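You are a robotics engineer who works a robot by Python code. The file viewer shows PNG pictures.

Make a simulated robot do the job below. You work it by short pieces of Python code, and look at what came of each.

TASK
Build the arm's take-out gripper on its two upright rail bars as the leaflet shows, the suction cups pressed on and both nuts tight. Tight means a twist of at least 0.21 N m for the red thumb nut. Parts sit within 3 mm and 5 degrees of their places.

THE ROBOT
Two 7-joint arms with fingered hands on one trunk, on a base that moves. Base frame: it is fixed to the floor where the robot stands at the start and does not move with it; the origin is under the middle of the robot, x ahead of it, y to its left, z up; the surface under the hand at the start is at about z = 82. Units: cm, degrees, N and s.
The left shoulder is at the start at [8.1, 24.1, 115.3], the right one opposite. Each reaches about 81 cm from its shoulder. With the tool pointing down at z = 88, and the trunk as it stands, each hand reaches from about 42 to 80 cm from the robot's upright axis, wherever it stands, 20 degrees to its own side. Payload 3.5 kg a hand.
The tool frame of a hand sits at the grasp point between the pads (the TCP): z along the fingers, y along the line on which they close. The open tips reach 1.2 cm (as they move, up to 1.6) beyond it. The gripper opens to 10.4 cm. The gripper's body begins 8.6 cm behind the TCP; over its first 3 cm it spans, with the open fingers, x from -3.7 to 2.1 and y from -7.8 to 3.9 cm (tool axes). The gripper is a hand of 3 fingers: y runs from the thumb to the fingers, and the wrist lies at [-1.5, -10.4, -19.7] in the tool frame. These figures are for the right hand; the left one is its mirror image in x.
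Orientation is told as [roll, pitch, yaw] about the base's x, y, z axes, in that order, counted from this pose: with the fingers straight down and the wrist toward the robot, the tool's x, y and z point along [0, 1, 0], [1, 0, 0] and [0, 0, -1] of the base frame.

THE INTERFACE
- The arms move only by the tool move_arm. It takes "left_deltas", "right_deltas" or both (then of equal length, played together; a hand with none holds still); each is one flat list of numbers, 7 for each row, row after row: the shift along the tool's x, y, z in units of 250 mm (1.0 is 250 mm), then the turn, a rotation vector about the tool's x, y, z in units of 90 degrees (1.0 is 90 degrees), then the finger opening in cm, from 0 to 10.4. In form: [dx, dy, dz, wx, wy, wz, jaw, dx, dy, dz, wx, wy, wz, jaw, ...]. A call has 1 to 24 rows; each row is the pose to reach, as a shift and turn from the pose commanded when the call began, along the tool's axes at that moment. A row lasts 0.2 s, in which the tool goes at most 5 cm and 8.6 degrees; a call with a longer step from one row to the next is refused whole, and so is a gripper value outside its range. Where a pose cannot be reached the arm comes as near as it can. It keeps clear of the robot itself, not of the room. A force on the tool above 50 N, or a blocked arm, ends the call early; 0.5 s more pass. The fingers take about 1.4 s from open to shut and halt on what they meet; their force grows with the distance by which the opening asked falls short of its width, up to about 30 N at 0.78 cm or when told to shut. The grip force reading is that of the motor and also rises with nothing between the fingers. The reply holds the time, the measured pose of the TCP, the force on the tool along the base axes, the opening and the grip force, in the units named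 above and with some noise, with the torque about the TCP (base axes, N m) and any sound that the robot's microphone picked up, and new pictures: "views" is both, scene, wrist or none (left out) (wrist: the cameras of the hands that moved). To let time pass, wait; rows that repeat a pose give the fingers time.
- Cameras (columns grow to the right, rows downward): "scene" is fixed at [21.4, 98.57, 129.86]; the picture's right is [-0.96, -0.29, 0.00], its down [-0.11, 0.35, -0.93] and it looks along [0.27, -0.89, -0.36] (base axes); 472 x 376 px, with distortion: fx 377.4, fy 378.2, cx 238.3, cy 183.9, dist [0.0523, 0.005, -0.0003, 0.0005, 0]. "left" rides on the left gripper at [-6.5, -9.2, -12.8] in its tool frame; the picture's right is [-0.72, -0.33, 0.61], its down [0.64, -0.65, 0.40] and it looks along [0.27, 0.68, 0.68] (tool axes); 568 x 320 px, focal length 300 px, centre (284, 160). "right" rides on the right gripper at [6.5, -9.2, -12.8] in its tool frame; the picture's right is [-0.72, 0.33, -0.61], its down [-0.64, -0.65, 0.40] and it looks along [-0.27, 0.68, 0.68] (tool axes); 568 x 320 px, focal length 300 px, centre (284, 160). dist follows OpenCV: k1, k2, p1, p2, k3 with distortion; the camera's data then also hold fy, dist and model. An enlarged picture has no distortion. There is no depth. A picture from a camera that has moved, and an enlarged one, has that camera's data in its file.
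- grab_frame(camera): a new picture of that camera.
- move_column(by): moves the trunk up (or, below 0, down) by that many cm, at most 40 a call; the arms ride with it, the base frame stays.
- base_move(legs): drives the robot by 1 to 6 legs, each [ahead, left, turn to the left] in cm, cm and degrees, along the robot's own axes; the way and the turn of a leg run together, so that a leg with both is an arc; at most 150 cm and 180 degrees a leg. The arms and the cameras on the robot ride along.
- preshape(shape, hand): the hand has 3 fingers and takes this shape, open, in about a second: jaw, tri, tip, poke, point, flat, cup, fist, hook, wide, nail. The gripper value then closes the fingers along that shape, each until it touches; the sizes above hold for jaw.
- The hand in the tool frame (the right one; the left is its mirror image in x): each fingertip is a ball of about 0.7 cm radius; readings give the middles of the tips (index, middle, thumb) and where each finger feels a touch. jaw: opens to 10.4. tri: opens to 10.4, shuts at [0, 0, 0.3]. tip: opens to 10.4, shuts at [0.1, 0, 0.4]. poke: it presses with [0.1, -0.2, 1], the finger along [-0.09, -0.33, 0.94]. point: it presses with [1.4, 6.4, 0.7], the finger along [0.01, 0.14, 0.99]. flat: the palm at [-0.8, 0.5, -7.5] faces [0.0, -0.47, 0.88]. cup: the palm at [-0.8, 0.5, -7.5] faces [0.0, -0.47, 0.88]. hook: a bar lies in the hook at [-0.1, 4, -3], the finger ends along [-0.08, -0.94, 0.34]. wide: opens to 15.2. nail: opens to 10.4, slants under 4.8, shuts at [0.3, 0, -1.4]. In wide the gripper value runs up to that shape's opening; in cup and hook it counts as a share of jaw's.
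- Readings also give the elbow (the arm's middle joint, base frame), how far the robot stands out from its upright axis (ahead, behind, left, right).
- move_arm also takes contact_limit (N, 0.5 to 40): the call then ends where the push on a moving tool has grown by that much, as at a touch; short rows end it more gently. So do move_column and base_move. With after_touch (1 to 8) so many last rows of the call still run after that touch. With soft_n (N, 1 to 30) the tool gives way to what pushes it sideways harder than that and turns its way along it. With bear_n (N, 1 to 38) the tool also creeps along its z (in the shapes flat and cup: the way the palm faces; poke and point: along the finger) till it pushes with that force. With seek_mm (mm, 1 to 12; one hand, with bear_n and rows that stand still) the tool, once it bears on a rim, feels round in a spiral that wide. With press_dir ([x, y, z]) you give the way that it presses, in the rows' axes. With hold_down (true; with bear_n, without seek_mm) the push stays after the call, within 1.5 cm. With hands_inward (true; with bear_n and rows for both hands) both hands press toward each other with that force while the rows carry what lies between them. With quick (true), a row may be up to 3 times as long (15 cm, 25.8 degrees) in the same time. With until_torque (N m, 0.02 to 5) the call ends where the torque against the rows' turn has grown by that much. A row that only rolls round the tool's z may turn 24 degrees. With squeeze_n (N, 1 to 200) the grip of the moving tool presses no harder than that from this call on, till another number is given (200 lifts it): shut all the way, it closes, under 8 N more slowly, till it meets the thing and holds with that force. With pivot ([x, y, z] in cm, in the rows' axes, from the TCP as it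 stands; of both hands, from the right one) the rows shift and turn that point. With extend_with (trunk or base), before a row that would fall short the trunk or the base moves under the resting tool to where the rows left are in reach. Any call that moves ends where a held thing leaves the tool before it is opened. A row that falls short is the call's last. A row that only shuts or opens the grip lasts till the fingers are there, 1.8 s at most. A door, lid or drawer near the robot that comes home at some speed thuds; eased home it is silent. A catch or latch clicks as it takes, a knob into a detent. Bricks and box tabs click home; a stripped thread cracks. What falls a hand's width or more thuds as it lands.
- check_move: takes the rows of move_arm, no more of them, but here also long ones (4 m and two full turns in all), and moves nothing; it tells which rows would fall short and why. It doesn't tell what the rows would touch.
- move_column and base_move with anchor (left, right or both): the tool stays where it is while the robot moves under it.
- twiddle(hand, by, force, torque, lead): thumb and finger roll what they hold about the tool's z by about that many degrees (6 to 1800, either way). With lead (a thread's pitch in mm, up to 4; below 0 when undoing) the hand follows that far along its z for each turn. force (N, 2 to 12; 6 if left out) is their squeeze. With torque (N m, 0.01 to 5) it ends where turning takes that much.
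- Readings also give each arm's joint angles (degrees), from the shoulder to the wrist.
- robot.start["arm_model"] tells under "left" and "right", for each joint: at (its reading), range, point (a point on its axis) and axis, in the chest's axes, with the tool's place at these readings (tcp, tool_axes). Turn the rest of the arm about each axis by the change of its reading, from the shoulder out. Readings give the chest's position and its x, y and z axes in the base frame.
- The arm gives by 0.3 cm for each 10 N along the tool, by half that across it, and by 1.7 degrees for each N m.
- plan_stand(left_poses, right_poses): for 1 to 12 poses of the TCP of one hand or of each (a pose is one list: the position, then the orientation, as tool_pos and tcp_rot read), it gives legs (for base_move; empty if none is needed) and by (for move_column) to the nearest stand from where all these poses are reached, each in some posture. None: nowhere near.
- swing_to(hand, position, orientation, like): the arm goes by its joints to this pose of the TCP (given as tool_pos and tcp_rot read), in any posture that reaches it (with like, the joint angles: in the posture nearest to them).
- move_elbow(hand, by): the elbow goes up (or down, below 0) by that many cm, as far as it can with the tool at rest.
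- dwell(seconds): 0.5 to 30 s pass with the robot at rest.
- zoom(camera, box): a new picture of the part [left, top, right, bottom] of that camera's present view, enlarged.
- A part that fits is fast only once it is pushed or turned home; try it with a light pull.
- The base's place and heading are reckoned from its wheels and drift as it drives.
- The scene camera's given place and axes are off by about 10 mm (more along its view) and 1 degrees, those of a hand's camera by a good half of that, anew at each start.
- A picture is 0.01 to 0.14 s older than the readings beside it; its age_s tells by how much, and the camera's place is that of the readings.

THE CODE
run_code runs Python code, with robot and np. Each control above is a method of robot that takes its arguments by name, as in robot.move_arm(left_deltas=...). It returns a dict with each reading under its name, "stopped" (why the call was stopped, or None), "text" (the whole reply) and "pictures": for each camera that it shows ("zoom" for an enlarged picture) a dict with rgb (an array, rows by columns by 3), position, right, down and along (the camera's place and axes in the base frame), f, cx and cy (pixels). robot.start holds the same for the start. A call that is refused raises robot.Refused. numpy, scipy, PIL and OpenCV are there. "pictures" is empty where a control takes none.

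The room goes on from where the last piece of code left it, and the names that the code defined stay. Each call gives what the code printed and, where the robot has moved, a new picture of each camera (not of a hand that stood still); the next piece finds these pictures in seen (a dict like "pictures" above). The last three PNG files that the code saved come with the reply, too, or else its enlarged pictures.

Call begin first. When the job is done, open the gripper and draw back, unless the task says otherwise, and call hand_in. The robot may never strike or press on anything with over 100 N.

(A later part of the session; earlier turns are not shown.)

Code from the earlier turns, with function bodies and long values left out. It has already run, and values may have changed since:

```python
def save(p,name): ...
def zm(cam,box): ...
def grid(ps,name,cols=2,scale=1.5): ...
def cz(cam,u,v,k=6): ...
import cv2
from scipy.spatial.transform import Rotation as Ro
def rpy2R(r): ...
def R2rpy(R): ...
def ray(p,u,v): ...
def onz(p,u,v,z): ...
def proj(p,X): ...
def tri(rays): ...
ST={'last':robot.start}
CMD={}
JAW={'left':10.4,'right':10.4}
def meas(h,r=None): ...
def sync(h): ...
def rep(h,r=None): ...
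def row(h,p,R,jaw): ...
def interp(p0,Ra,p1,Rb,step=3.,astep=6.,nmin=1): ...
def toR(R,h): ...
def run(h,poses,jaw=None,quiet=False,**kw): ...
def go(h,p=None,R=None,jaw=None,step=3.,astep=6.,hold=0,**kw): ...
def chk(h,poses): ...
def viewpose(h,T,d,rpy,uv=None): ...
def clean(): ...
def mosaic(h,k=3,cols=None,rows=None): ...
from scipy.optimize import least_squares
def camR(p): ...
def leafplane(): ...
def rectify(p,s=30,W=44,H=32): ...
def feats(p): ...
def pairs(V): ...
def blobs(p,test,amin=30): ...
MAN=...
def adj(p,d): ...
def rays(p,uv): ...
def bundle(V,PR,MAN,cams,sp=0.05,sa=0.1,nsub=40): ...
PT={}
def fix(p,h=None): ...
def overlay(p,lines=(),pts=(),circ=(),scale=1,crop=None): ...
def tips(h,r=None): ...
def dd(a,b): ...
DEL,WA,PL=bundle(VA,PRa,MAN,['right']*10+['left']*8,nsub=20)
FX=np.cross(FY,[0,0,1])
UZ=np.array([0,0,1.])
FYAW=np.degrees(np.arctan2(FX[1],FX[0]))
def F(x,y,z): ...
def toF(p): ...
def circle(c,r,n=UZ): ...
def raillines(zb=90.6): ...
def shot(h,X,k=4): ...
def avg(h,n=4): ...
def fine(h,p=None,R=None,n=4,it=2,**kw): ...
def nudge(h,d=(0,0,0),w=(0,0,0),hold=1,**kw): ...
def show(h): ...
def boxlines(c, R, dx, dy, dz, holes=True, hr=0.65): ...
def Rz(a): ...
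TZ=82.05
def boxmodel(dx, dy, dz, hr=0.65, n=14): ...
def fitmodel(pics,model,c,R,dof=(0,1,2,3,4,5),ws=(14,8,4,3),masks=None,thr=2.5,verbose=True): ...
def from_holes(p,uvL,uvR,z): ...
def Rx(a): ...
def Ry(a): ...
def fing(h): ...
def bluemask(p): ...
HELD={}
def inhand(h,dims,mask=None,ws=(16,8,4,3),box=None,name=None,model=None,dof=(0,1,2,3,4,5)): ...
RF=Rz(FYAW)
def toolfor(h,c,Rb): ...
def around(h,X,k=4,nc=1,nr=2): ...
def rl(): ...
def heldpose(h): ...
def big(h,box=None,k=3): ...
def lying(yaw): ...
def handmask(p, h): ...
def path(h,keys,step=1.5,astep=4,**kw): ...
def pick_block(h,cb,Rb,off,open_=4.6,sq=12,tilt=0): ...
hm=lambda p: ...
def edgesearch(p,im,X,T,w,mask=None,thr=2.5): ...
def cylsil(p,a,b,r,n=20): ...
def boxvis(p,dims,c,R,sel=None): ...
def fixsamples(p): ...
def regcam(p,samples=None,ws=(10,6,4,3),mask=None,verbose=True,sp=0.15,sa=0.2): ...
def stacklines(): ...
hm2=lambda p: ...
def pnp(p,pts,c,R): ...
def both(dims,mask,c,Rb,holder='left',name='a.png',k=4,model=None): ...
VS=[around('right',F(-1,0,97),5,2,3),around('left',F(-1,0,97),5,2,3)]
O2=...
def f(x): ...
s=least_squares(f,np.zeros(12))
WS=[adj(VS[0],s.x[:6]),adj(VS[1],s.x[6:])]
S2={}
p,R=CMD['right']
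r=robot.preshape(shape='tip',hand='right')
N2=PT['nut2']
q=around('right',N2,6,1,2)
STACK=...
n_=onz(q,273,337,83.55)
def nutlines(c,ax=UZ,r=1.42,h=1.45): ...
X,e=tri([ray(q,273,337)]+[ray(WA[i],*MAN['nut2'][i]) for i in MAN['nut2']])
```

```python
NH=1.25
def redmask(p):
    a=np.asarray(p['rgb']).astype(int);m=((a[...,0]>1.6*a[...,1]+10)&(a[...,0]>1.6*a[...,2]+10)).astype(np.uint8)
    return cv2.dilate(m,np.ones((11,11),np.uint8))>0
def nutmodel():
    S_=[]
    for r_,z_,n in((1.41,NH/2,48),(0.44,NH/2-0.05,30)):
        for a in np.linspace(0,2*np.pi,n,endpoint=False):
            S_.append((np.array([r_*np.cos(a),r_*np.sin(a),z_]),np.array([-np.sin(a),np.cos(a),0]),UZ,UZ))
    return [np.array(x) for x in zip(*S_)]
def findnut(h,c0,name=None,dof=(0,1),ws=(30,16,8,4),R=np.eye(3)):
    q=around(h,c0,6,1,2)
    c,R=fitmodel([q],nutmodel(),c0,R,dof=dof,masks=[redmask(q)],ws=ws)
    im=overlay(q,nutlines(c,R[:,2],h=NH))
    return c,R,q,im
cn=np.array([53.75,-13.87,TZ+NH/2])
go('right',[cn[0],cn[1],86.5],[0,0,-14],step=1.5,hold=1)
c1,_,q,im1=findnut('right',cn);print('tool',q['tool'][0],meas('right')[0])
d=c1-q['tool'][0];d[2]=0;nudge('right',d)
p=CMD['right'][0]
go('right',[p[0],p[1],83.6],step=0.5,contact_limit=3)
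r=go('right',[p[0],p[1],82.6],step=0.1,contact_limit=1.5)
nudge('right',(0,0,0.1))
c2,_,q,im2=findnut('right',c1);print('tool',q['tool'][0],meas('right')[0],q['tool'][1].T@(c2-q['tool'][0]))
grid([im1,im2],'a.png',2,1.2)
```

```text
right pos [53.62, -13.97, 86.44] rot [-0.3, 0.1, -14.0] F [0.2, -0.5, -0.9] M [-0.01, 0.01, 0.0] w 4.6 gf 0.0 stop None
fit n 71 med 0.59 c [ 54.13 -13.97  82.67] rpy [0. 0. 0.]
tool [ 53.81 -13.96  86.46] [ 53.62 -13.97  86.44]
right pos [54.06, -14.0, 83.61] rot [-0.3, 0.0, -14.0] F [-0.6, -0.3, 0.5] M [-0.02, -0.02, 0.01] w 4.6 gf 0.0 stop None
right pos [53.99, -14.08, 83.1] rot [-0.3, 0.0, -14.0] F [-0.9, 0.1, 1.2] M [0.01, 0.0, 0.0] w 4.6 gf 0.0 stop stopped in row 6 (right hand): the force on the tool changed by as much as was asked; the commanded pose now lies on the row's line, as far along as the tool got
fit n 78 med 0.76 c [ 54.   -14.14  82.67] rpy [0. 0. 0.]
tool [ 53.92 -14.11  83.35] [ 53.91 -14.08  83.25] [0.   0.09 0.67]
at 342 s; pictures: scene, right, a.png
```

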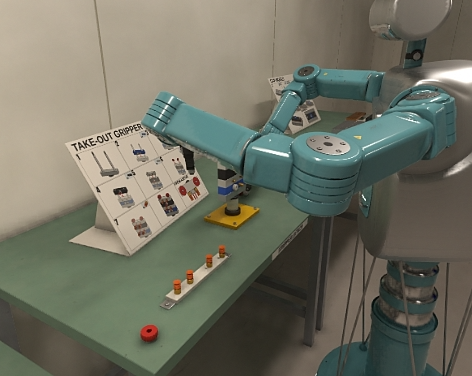

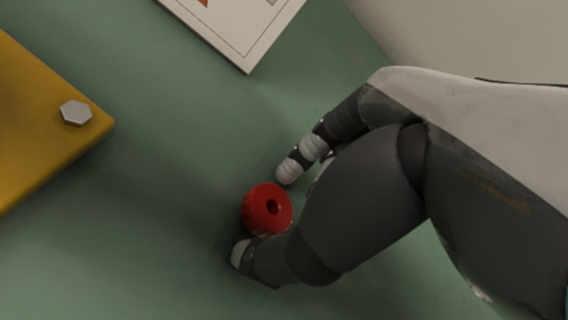

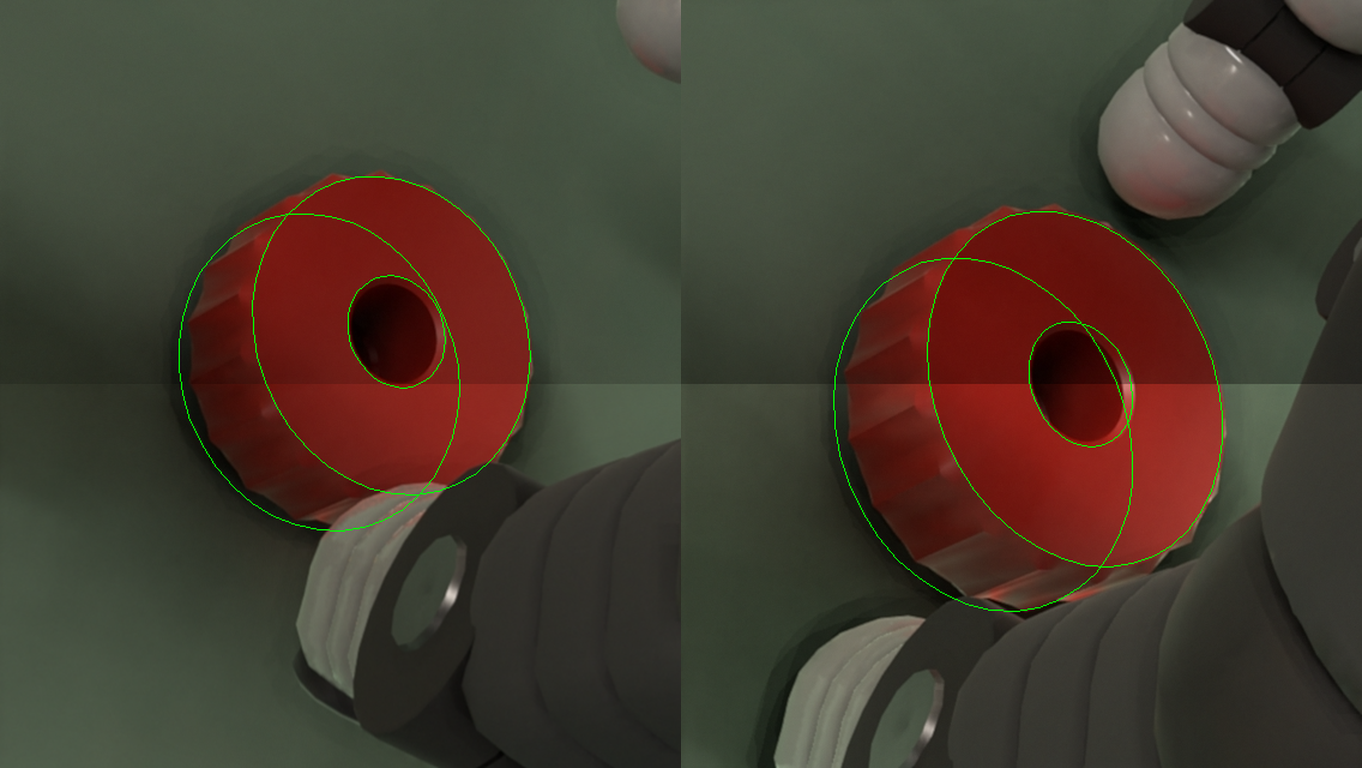

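```python
nudge('right',(0,0,-0.05))
go('right',jaw=0,hold=3,squeeze_n=8);fing('right')
r=go('right',CMD['right'][0]+[0,0,1.2],step=0.3,hold=2);fing('right')
t,R=meas('right')
c,Rn,q,im=findnut('right',t+R@[0,0,0.5],dof=(0,1,2,3,4),ws=(30,16,8,4,3))
t,R=q['tool'];print(R.T@(c-t),R.T@Rn[:,2])
grid([im],'a.png',1,1.4)
```

```text
right pos [53.99, -14.03, 83.17] rot [-0.3, 0.1, -14.0] F [-0.1, 0.1, 0.1] M [-0.03, 0.01, 0.04] w 2.63 gf 7.8 stop None
tips [[-0.04, 1.92, 0.46], [-0.88, -0.29, -5.42], [0.0, -2.0, 0.26]] touch [[-0.08, 1.4, 0.39], None, [0.13, -1.53, 0.39]] w 2.63 gf 7.8 mean [0.14, -0.01, 0.46]
right pos [53.97, -13.96, 84.51] rot [-0.3, 0.0, -14.0] F [0.7, 0.0, -0.1] M [0.06, -0.05, -0.03] w 2.63 gf 8.0 stop None
tips [[-0.04, 1.92, 0.46], [-0.78, -0.18, -5.76], [0.0, -2.0, 0.26]] touch [[-0.09, 1.45, 0.36], None, [0.07, -1.5, 0.31]] w 2.63 gf 8.0 mean [-0.5, 0.44, -0.16]
fit n 64 med 0.35 c [ 54.13 -14.08  84.07] rpy [-0.22  0.34  0.01]
[0.03 0.15 0.45] [ 0.    0.01 -1.  ]
at 346 s; pictures: scene, right, a.png
```

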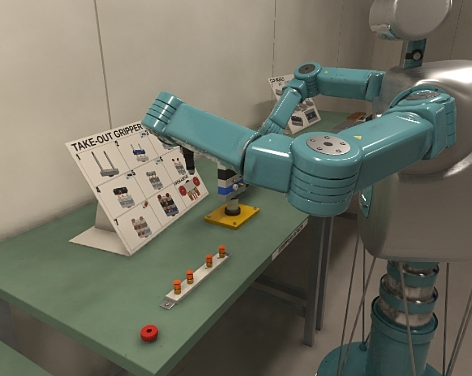

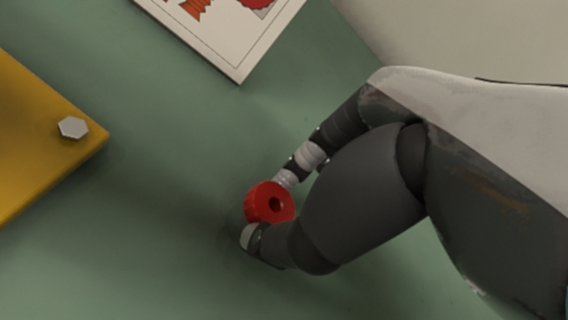

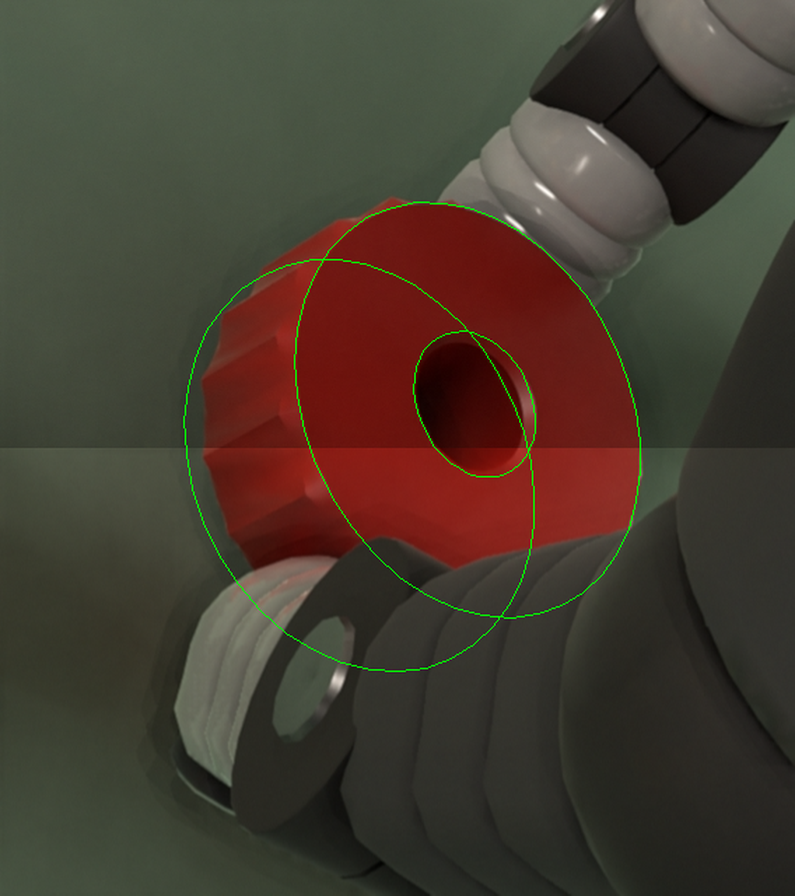

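```python
HELD['right']=(np.array([0.05,0.03,0.48]),R.T@Rn)
p,R=CMD['right'];go('right',[p[0],p[1],106],step=2)
Rv=rpy2R([0,0,FYAW])
pt=F(0,-4,103.1)-Rv@HELD['right'][0]
go('right',pt+[0,0,2],Rv,step=2);go('right',pt,step=0.5,hold=2);fing('right')
def fixsamples(p):
    o=[]
    for d,c in STACK['boxes']:
        top=c[2]>99
        o.append(boxvis(p,d,c,RF,sel=lambda Pm,Tm:(Pm[:,2]<d[2]/2-1e-6)|top|(np.abs(np.abs(Pm[:,0])-d[0]/2)<1e-6)&(Pm[:,0]<0)))
    return np.concatenate([a for a,b in o]),np.concatenate([b for a,b in o])
def studlines():
    return [circle(F(0,y,102.07),0.25) for y in(4,-4)]+[[F(0,y,102.07),F(0,y,104.5)] for y in(4,-4)]+boxlines(STACK['boxes'][-1][1],RF,*STACK['boxes'][-1][0])
def nutboth(h,name='a.png'):
    o='left' if h=='right' else 'right'
    t,R=meas(h);c=t+R@HELD[h][0]
    q1=regcam(around(h,c-[0,0,2.5],4,2,2));q2=regcam(around(o,c-[0,0,2.5],6,2,3))
    res=[]
    for ps in([q1],[q1,q2]):
        c1,R1=fitmodel(ps,nutmodel(),c,np.eye(3),dof=(0,1,2,3,4),masks=[redmask(p) for p in ps],ws=(20,12,6,4),verbose=False)
        print(toF(c1),Ro.from_matrix(R1).as_rotvec(degrees=True)@RF)
    grid([overlay(q,nutlines(c1,R1[:,2],h=NH)+studlines()) for q in(q2,q1)],name,2,0.85)
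    return c1,R1,q1,q2
c1,R1,q1,q2=nutboth('right')
```

```text
right pos [53.92, -14.04, 106.07] rot [-0.3, 0.1, -14.0] F [0.7, 0.1, -0.4] M [0.0, -0.04, -0.01] w 2.63 gf 8.1 stop None
right pos [49.88, -1.03, 105.72] rot [-0.1, 0.3, -14.1] F [-0.6, -0.4, -1.3] M [0.03, 0.01, -0.01] w 2.53 gf 8.4 stop None
right pos [49.89, -1.14, 103.81] rot [-0.1, 0.3, -14.1] F [-0.9, -0.1, -0.1] M [0.0, -0.01, 0.04] w 2.45 gf 7.8 stop None
tips [[-0.04, 1.92, 0.46], [-0.78, -0.18, -5.76], [0.01, -1.98, 0.38]] touch [[-0.17, 1.34, 0.37], None, [0.0, -1.47, 0.24]] w 2.45 gf 7.8 mean [0.35, -0.32, -0.33]
reg [-0.   -0.09  0.17 -0.14 -0.25 -0.24] n 234 med 0.55
reg [ 0.13  0.01  0.16 -0.26 -0.1  -0.2 ] n 291 med 0.54
[  0.34  -4.16 103.05] [-0.49 -0.02 -0.01]
[  0.1   -4.   103.38] [-0.15  0.44 -0.  ]
at 352 s; pictures: scene, right, a.png
```

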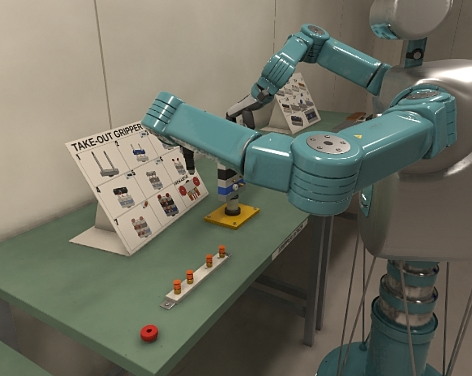

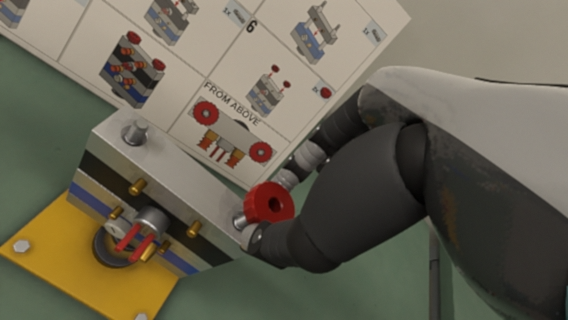

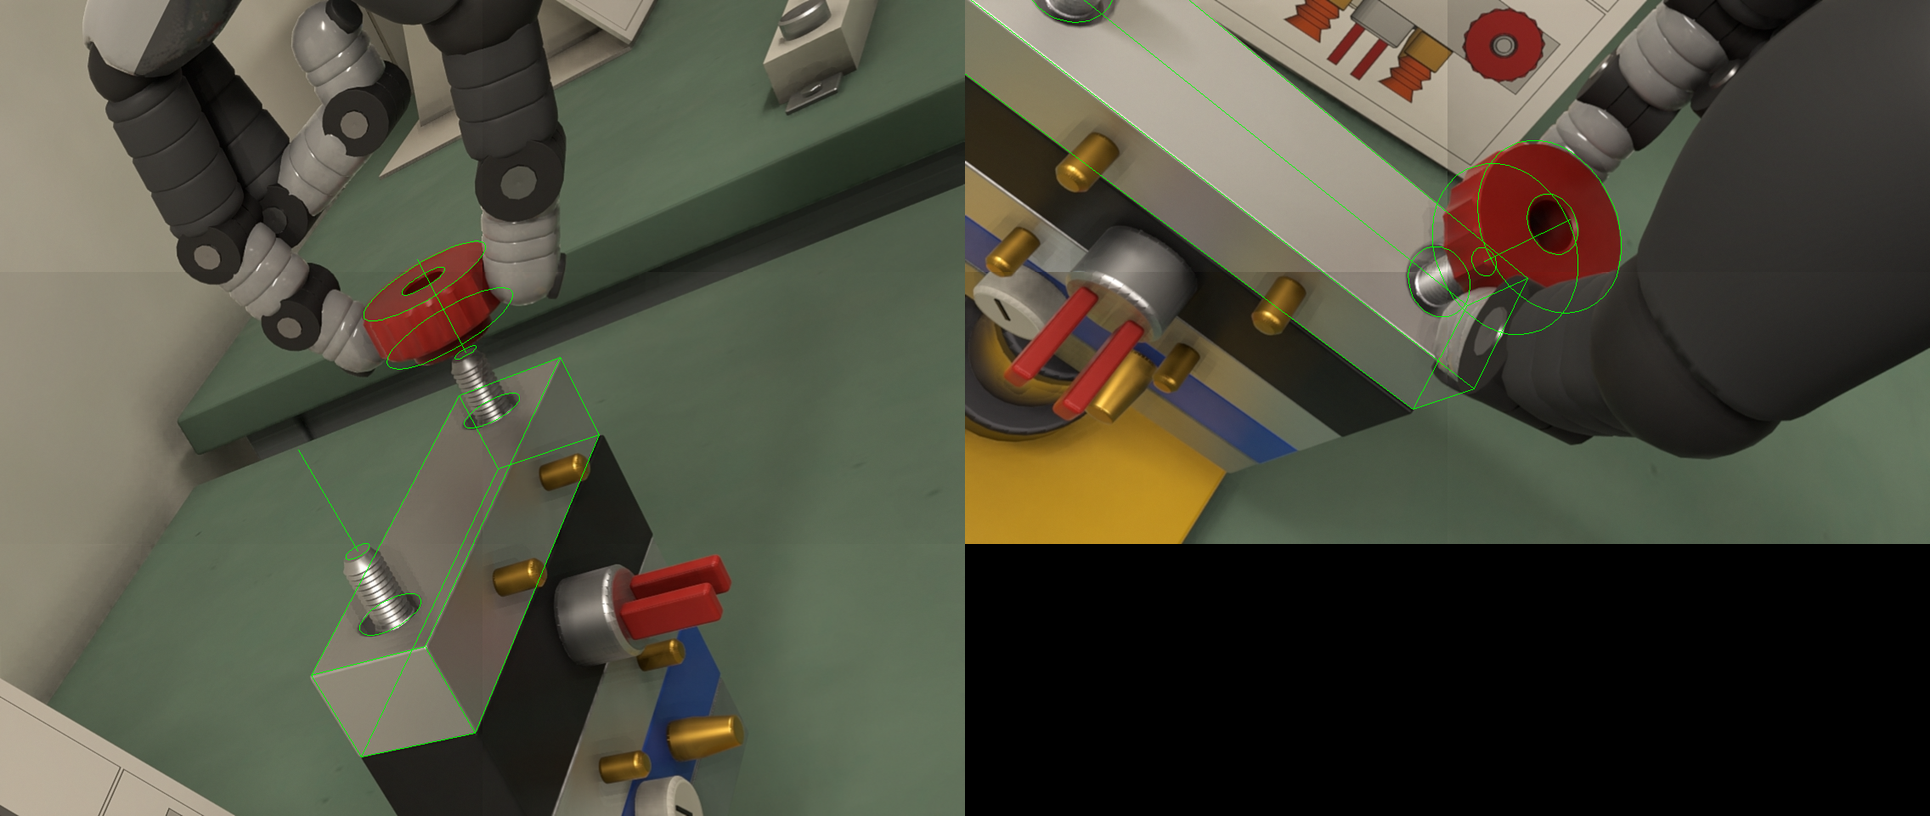

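```python
nudge('right',-0.1*FX)
p,R=CMD['right']
r=go('right',p-[0,0,1.3],step=0.08,contact_limit=2)
avg('right',1);fing('right')
c1,R1,q1,q2=nutboth('right')
```

```text
right pos [49.71, -1.11, 102.46] rot [-0.1, 0.3, -14.1] F [0.8, 0.1, -1.0] M [-0.02, -0.03, 0.0] w 2.45 gf 8.0 stop None
tips [[-0.04, 1.92, 0.46], [-0.78, -0.18, -5.76], [0.01, -1.98, 0.38]] touch [[-0.05, 1.44, 0.35], None, [-0.05, -1.55, 0.26]] w 2.45 gf 8.0 mean [-0.16, -0.25, -0.3]
reg [ 0.    0.    0.16 -0.11 -0.07 -0.26] n 235 med 0.57
reg [ 0.18  0.01  0.22 -0.24 -0.13 -0.2 ] n 316 med 0.52
[  0.22  -4.1  101.86] [-0.69 -0.19  0.  ]
[  0.06  -4.01 102.06] [-0.22  0.31 -0.  ]
at 356 s; pictures: scene, right, a.png
```

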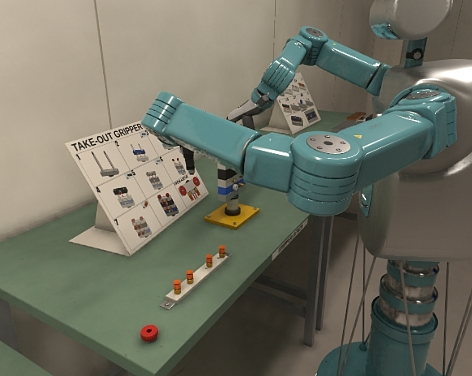

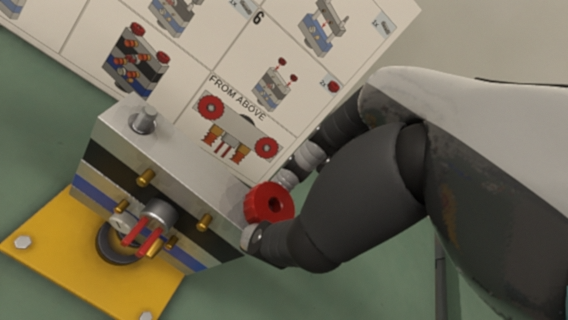

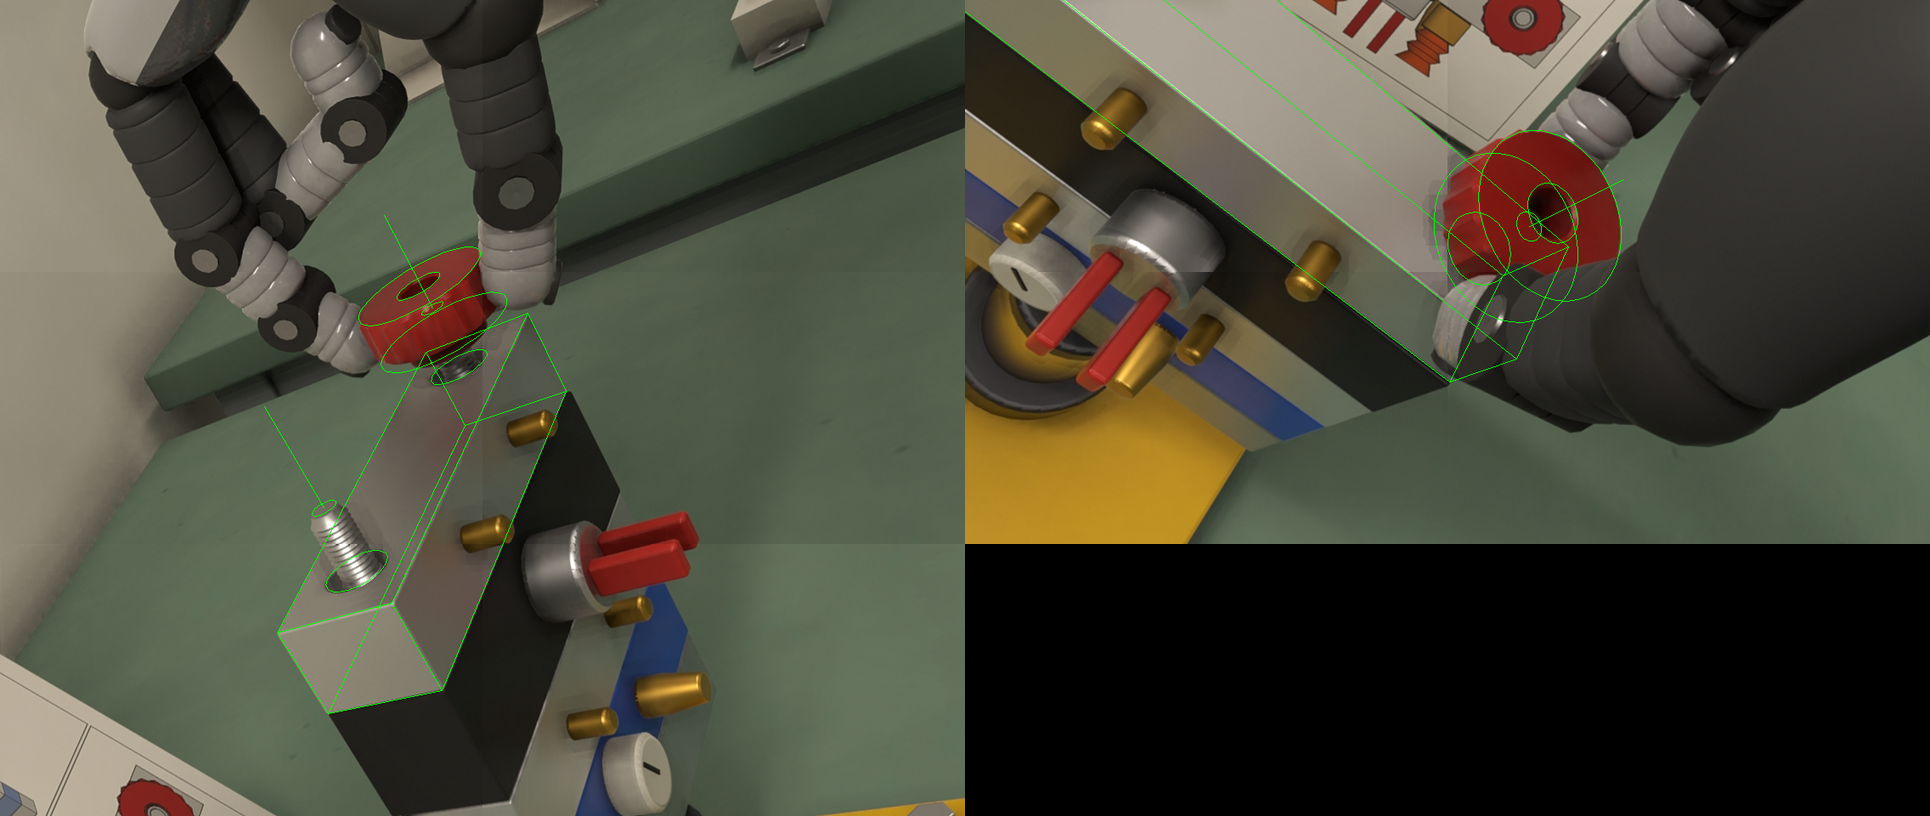

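```python
p,R=CMD['right']
r=go('right',p-[0,0,0.8],step=0.05,contact_limit=2);print(r['text'].split('\n')[-1])
avg('right',1);fing('right')
c1,R1,q1,q2=nutboth('right')
```

```text
right pos [49.78, -1.11, 102.3] rot [-0.1, 0.3, -14.1] F [-0.5, 0.8, 0.5] M [-0.01, 0.02, -0.04] w 2.47 gf 8.1 stop stopped in row 8 (right hand): the force on the tool changed by as much as was asked; the commanded pose now lies on the row's line, as far along as the tool got
stopped in row 8 (right hand): the force on the tool changed by as much as was asked; the commanded pose now lies on the row's line, as far along as the tool got
tips [[-0.04, 1.92, 0.46], [-0.78, -0.18, -5.76], [0.01, -1.98, 0.38]] touch [[-0.03, 1.49, 0.4], None, [0.01, -1.51, 0.35]] w 2.48 gf 8.3 mean [-1.06, -0.16, 1.05]
reg [-0.09 -0.07  0.09 -0.06 -0.23 -0.26] n 241 med 0.58
reg [ 0.2  -0.    0.21 -0.25 -0.16 -0.17] n 319 med 0.54
[  0.2   -4.09 101.76] [ 0.21  0.15 -0.  ]
[  0.08  -4.02 101.92] [ 0.58  0.56 -0.  ]
at 359 s; pictures: scene, a.png
```

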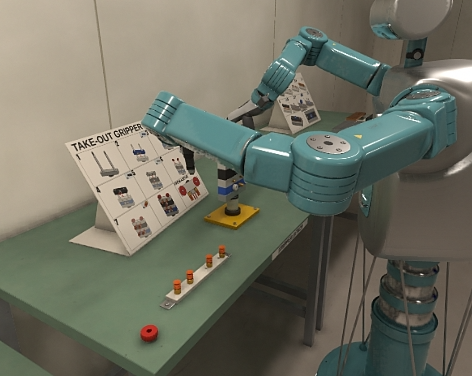

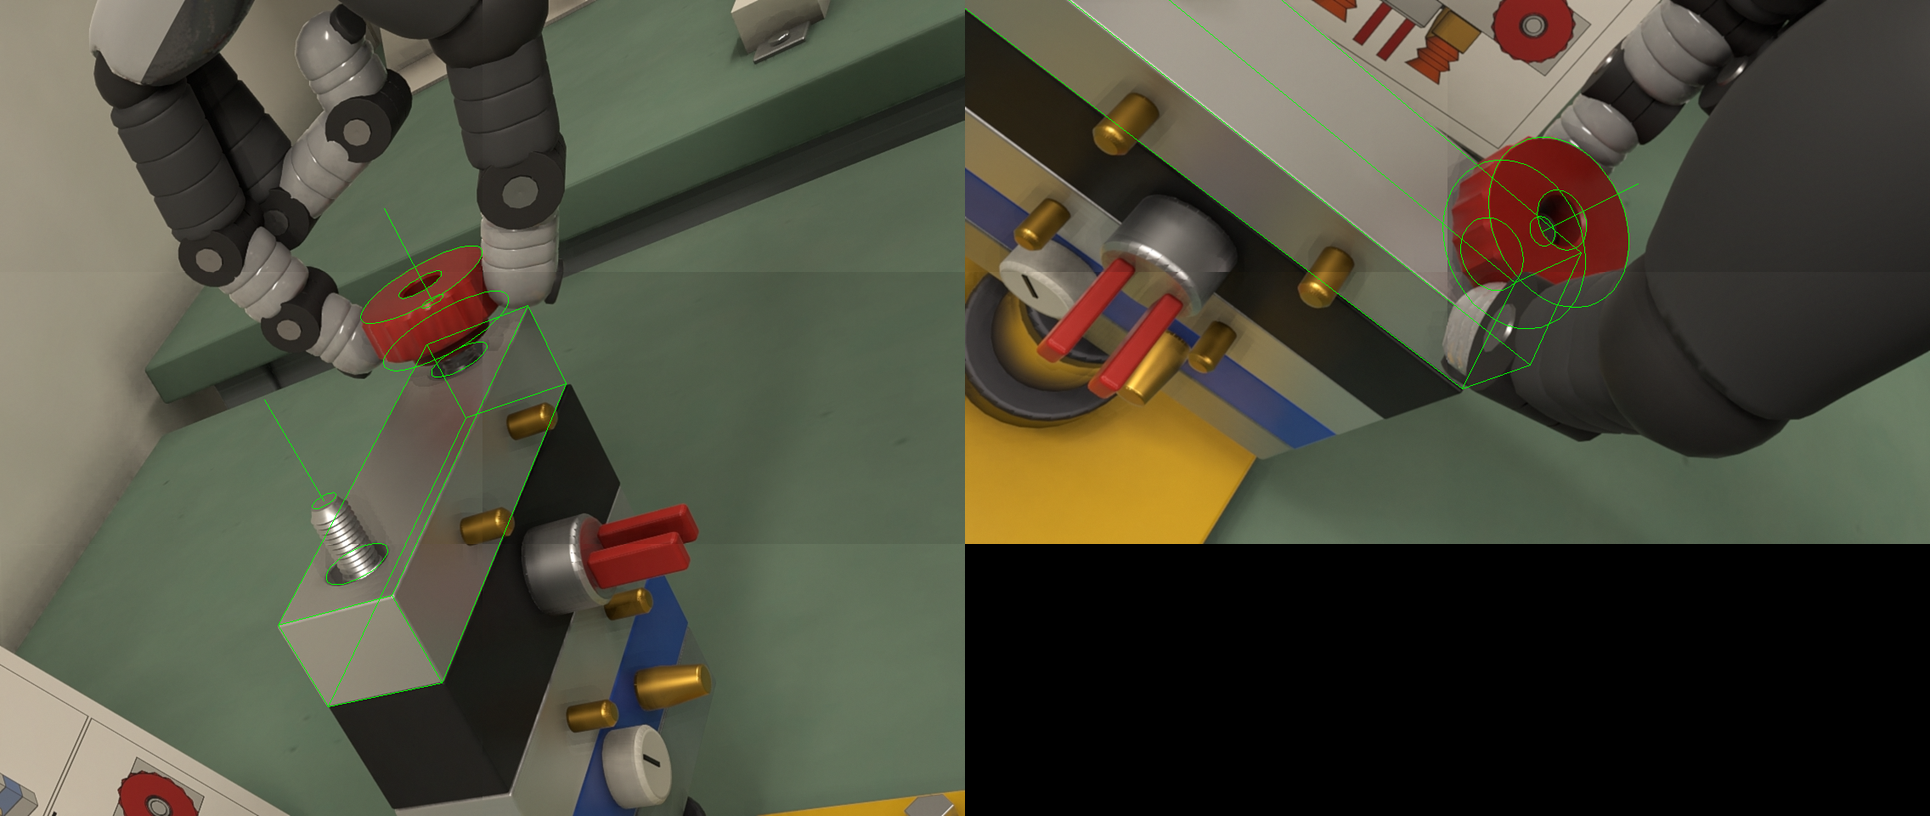

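```python
def twid(h,by,**kw):
    r=robot.twiddle(hand=h,by=by,**kw);ST['last']=r;sync(h)
    JAW[h]=r[h+'_grip_width']
    L=[l for l in r['text'].split('\n') if not l.startswith(('left_','right_','trunk','robot x','stands','chest','clock','left joints','right joints'))]
    print(L);rep(h);fing(h);return r
def nutpic(h,y,name='a.png',z=101.9):
    o='left' if h=='right' else 'right';c=F(0,y,z)
    q1=regcam(around(h,c-[0,0,2],4,2,2),verbose=False);q2=regcam(around(o,c-[0,0,2],6,2,3),verbose=False)
    c1,R1=fitmodel([q1,q2],nutmodel(),c,np.eye(3),dof=(0,1,2,3,4),masks=[redmask(p) for p in(q1,q2)],ws=(20,12,6,4),verbose=False)
    print('nut',toF(c1),Ro.from_matrix(R1).as_rotvec(degrees=True)@RF,'top',round(c1[2]+NH/2,2))
    ims=[]
    for q in(q2,q1):
        u,v=proj(q,c).astype(int);ims.append(overlay(q,[],crop=(u-220,v-180,u+220,v+220),scale=1.7))
    grid(ims,name,2,1);return c1
r=twid('right',360,force=6,torque=0.1,lead=1.25)
c1=nutpic('right',-4)
```

```text
['fingers rolled: 358.0', 'strokes: 9']
right pos [49.82, -1.12, 102.08] rot [0.1, 0.3, -14.4] F [0.7, 0.0, -0.5] M [-0.03, -0.02, 0.0] w 3.3 gf 0.0 stop None
tips [[0.6, 2.36, 0.45], [-0.83, -0.34, -5.21], [-0.57, -2.35, 0.3]] touch None w 3.3 gf 0.0 mean None
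nut [  0.07  -4.   101.75] [ 0.44  0.74 -0.  ] top 102.37
at 378 s; pictures: scene, right, a.png
```

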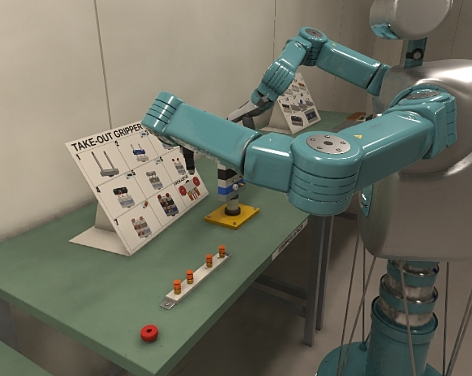

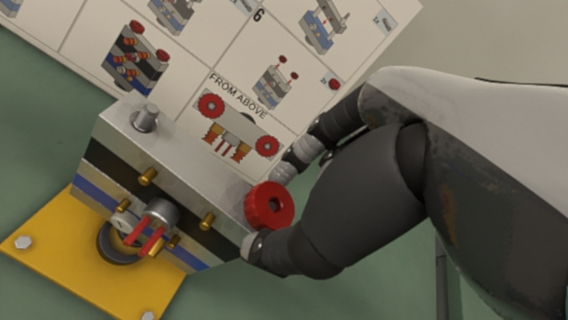

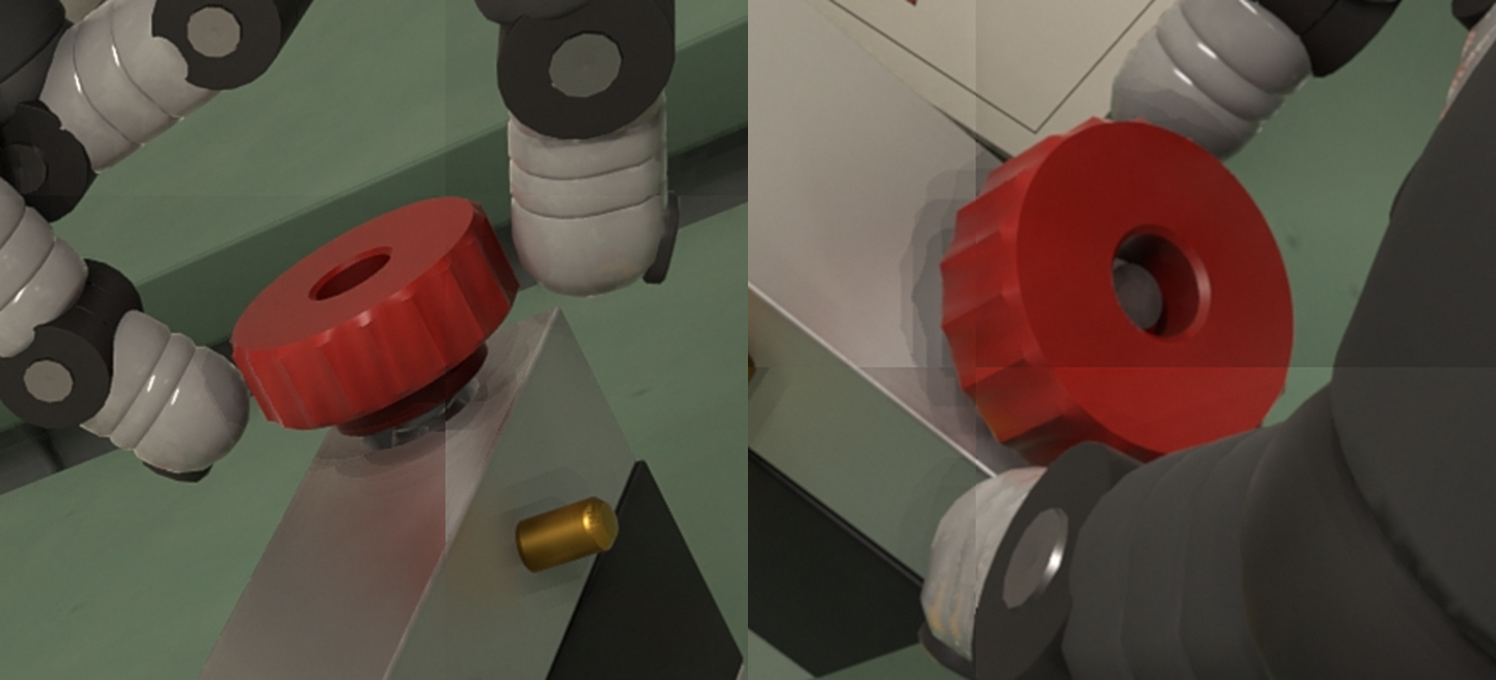

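```python
r=twid('right',1080,force=6,torque=0.1,lead=1.25)
c1=nutpic('right',-4,z=101.45)
```

```text
['fingers rolled: 728.0', 'strokes: 19', 'stopped: the twist at the wrist rose to the torque asked for']
right pos [49.85, -0.93, 101.73] rot [0.4, 0.4, -49.7] F [-1.0, -0.2, 0.5] M [0.01, 0.01, 0.0] w 4.08 gf 0.1 stop the twist at the wrist rose to the torque asked for
tips [[0.17, 2.62, 0.37], [-0.89, -0.25, -4.7], [-0.01, -2.67, 0.34]] touch None w 4.08 gf 0.1 mean [-0.14, -0.09, 0.25]
nut [  0.03  -3.94 101.47] [1.83 0.12 0.  ] top 102.09
at 431 s; pictures: scene, right, a.png
```

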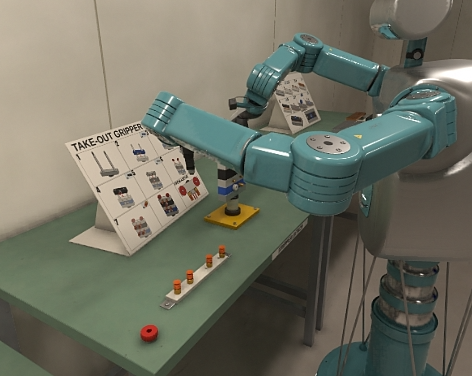

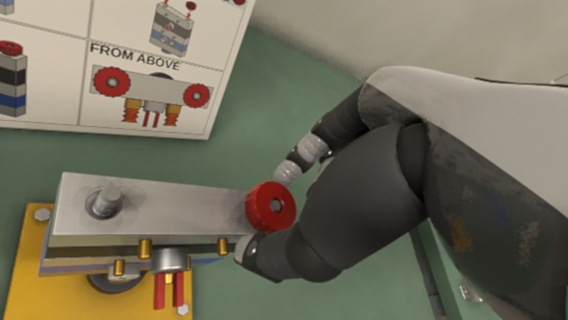

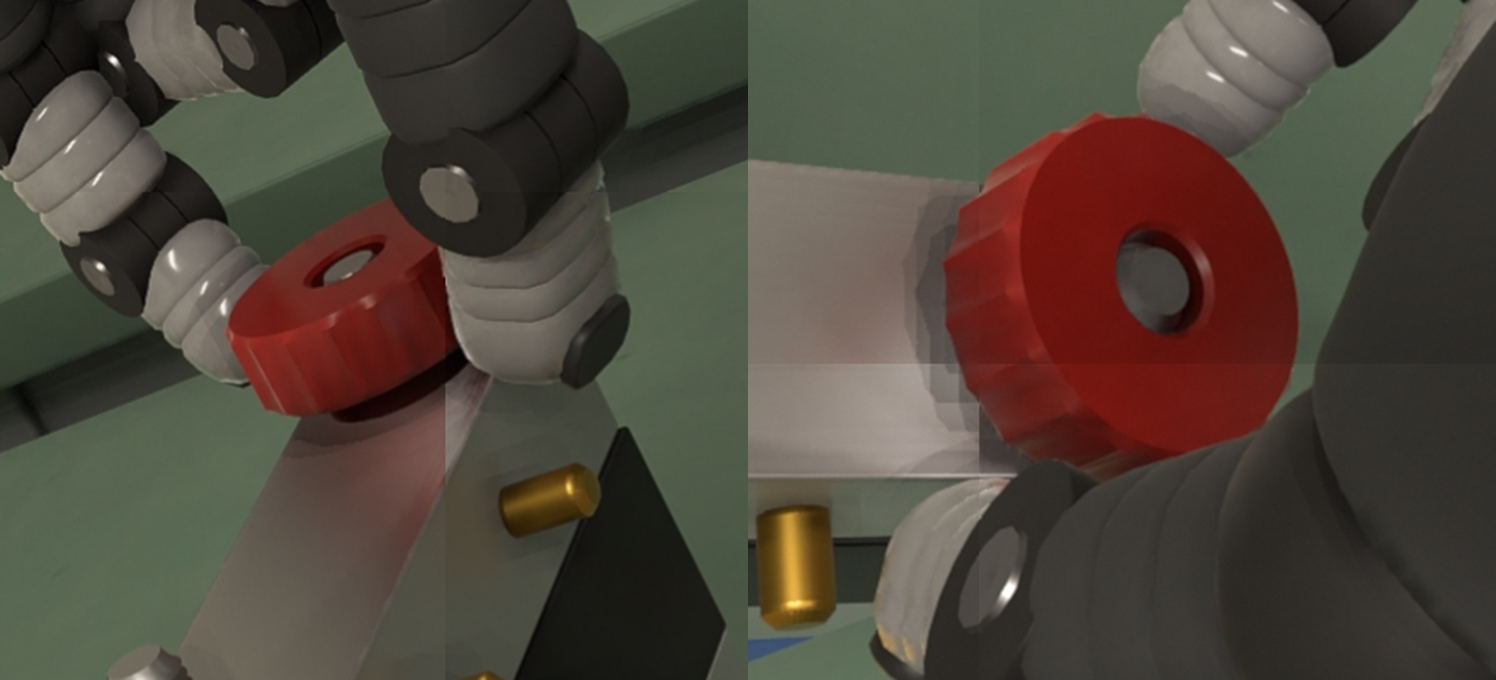

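```python
def mz(h,n=6):
    avg(h,n);return ST['M'][2]
go('right',jaw=4.2,hold=1)
Rv=rpy2R([0,0,FYAW+20])
go('right',F(0,-4,101.92),Rv,step=0.5,astep=6,hold=1)
m0=mz('right',10);print('zero',m0)
go('right',jaw=0,hold=3,squeeze_n=22);fing('right')
print('closed',mz('right'),ST['F'])
log=[]
for i in range(12):
    r=nudge('right',w=(0,0,-2.5),hold=1)
    m=mz('right',4);log.append(m)
    print(i,round(m,3),ST['F'],meas('right')[0],ST['last']['right_tcp_rot'],ST['last']['right_fingertips'][0],ST['last']['right_fingertips'][2],ST['last']['right_gripper_force'],r['stopped'],[l for l in r['text'].split('\n') if 'sound' in l or 'hear' in l])
    if m-m0>0.2 or r['stopped']: break
```

```text
right pos [49.85, -0.93, 101.74] rot [0.4, 0.4, -49.7] F [0.3, -0.3, 0.9] M [0.01, 0.0, 0.04] w 4.26 gf 0.0 stop None
right pos [49.73, -1.24, 101.97] rot [-0.1, -0.1, 5.9] F [-0.2, -0.6, 0.4] M [0.01, -0.04, -0.03] w 4.3 gf 0.0 stop None
zero -0.009999999999999998
right pos [49.67, -1.16, 101.93] rot [-0.1, -0.2, 5.8] F [-1.7, -1.4, 0.1] M [0.02, 0.02, 0.0] w 2.45 gf 10.4 stop None
tips [[-0.06, 1.99, 0.29], [-0.94, -0.35, -5.44], [-0.01, -1.78, 0.21]] touch [[0.15, 1.62, 0.38], None, [0.11, -1.32, 0.23]] w 2.45 gf 10.4 mean [-0.21, -0.57, -0.02]
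closed -0.006666666666666667 [-0.2  -1.03  0.13]
0 0.03 [-0.12 -0.53 -0.23] [ 49.68  -1.15 101.95] [-0.1, -0.2, 3.4] [-0.06, 1.99, 0.29] [-0.04, -1.86, 0.29] 9.6 None []
1 -0.005 [-1.48 -3.72  0.75] [ 49.7   -1.44 101.9 ] [-0.2, 0.0, 0.8] [0.21, 1.99, 0.4] [0.0, -1.83, 0.32] 22.1 None []
2 0.065 [-2.35 -5.97  0.72] [ 49.68  -1.46 101.89] [-0.3, 0.0, -1.7] [0.21, 1.99, 0.4] [0.08, -1.77, 0.33] 22.0 None []
3 0.163 [-2.1  -7.    0.43] [ 49.53  -1.43 102.02] [0.1, 0.1, -3.9] [0.21, 1.99, 0.4] [0.12, -1.76, 0.31] 22.1 None []
4 0.168 [-3.22 -9.4   1.18] [ 49.65  -1.43 101.9 ] [-0.2, 0.0, -6.4] [0.21, 1.99, 0.4] [0.21, -1.8, 0.36] 21.7 None []
5 0.207 [-4.17 -9.22  1.18] [ 49.62  -1.46 101.9 ] [-0.2, 0.1, -9.1] [0.21, 1.99, 0.4] [0.33, -1.89, 0.26] 22.4 None []
at 460 s; pictures: scene, right
```

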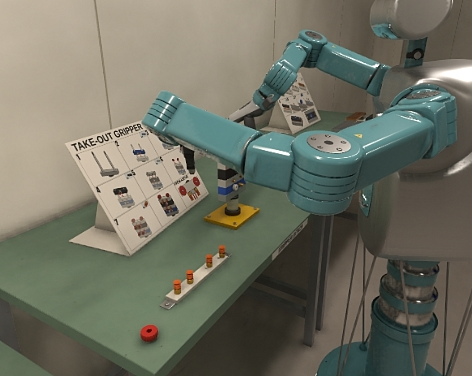

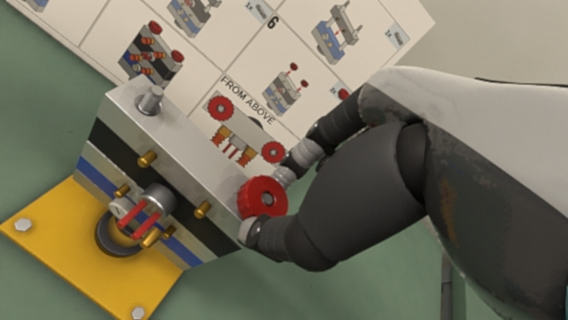

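```python
go('right',jaw=4.4,hold=3);sync('right')
go('right',F(0,-4,106),[0,0,FYAW+15],step=1,astep=5)
r=robot.preshape(shape='tri',hand='right');ST['last']=r;JAW['right']=10.4;fing('right')
go('right',jaw=4.4,hold=3);fing('right')
go('right',jaw=2.8,hold=3);fing('right')
go('right',jaw=4.4,hold=3)
save(big('right'),'a.png')
```

```text
right pos [49.63, -1.47, 101.89] rot [-0.4, 0.1, -8.7] F [-0.2, 0.1, 0.2] M [0.01, 0.03, 0.02] w 4.37 gf 0.0 stop None
right pos [49.86, -0.83, 106.13] rot [0.3, -0.1, 0.2] F [0.0, -0.5, -0.4] M [-0.01, -0.04, -0.01] w 4.37 gf 0.1 stop None
tips [[0.8, 5.46, 0.43], [-0.92, 5.36, 0.43], [0.02, -5.93, 0.2]] touch None w 9.43 gf 0.0 mean None
right pos [49.86, -0.83, 106.09] rot [0.3, 0.0, 0.1] F [0.6, 0.0, -1.0] M [-0.01, 0.01, 0.02] w 4.39 gf 0.1 stop None
tips [[0.85, 2.9, 0.46], [-0.87, 2.92, 0.3], [-0.1, -2.87, 0.28]] touch None w 4.39 gf 0.1 mean [0.22, -0.05, -0.14]
right pos [49.86, -0.83, 106.09] rot [0.3, 0.0, 0.1] F [-0.7, 0.4, 0.5] M [-0.02, 0.01, -0.02] w 2.78 gf 0.0 stop None
tips [[0.85, 2.11, 0.49], [-0.85, 2.12, 0.41], [0.01, -2.19, 0.24]] touch None w 2.78 gf 0.0 mean [-0.13, 0.17, -0.03]
right pos [49.86, -0.83, 106.09] rot [0.3, 0.0, 0.1] F [0.0, 0.2, 0.3] M [-0.01, 0.01, 0.0] w 4.23 gf 0.0 stop None
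at 470 s; pictures: scene, right, a.png
```

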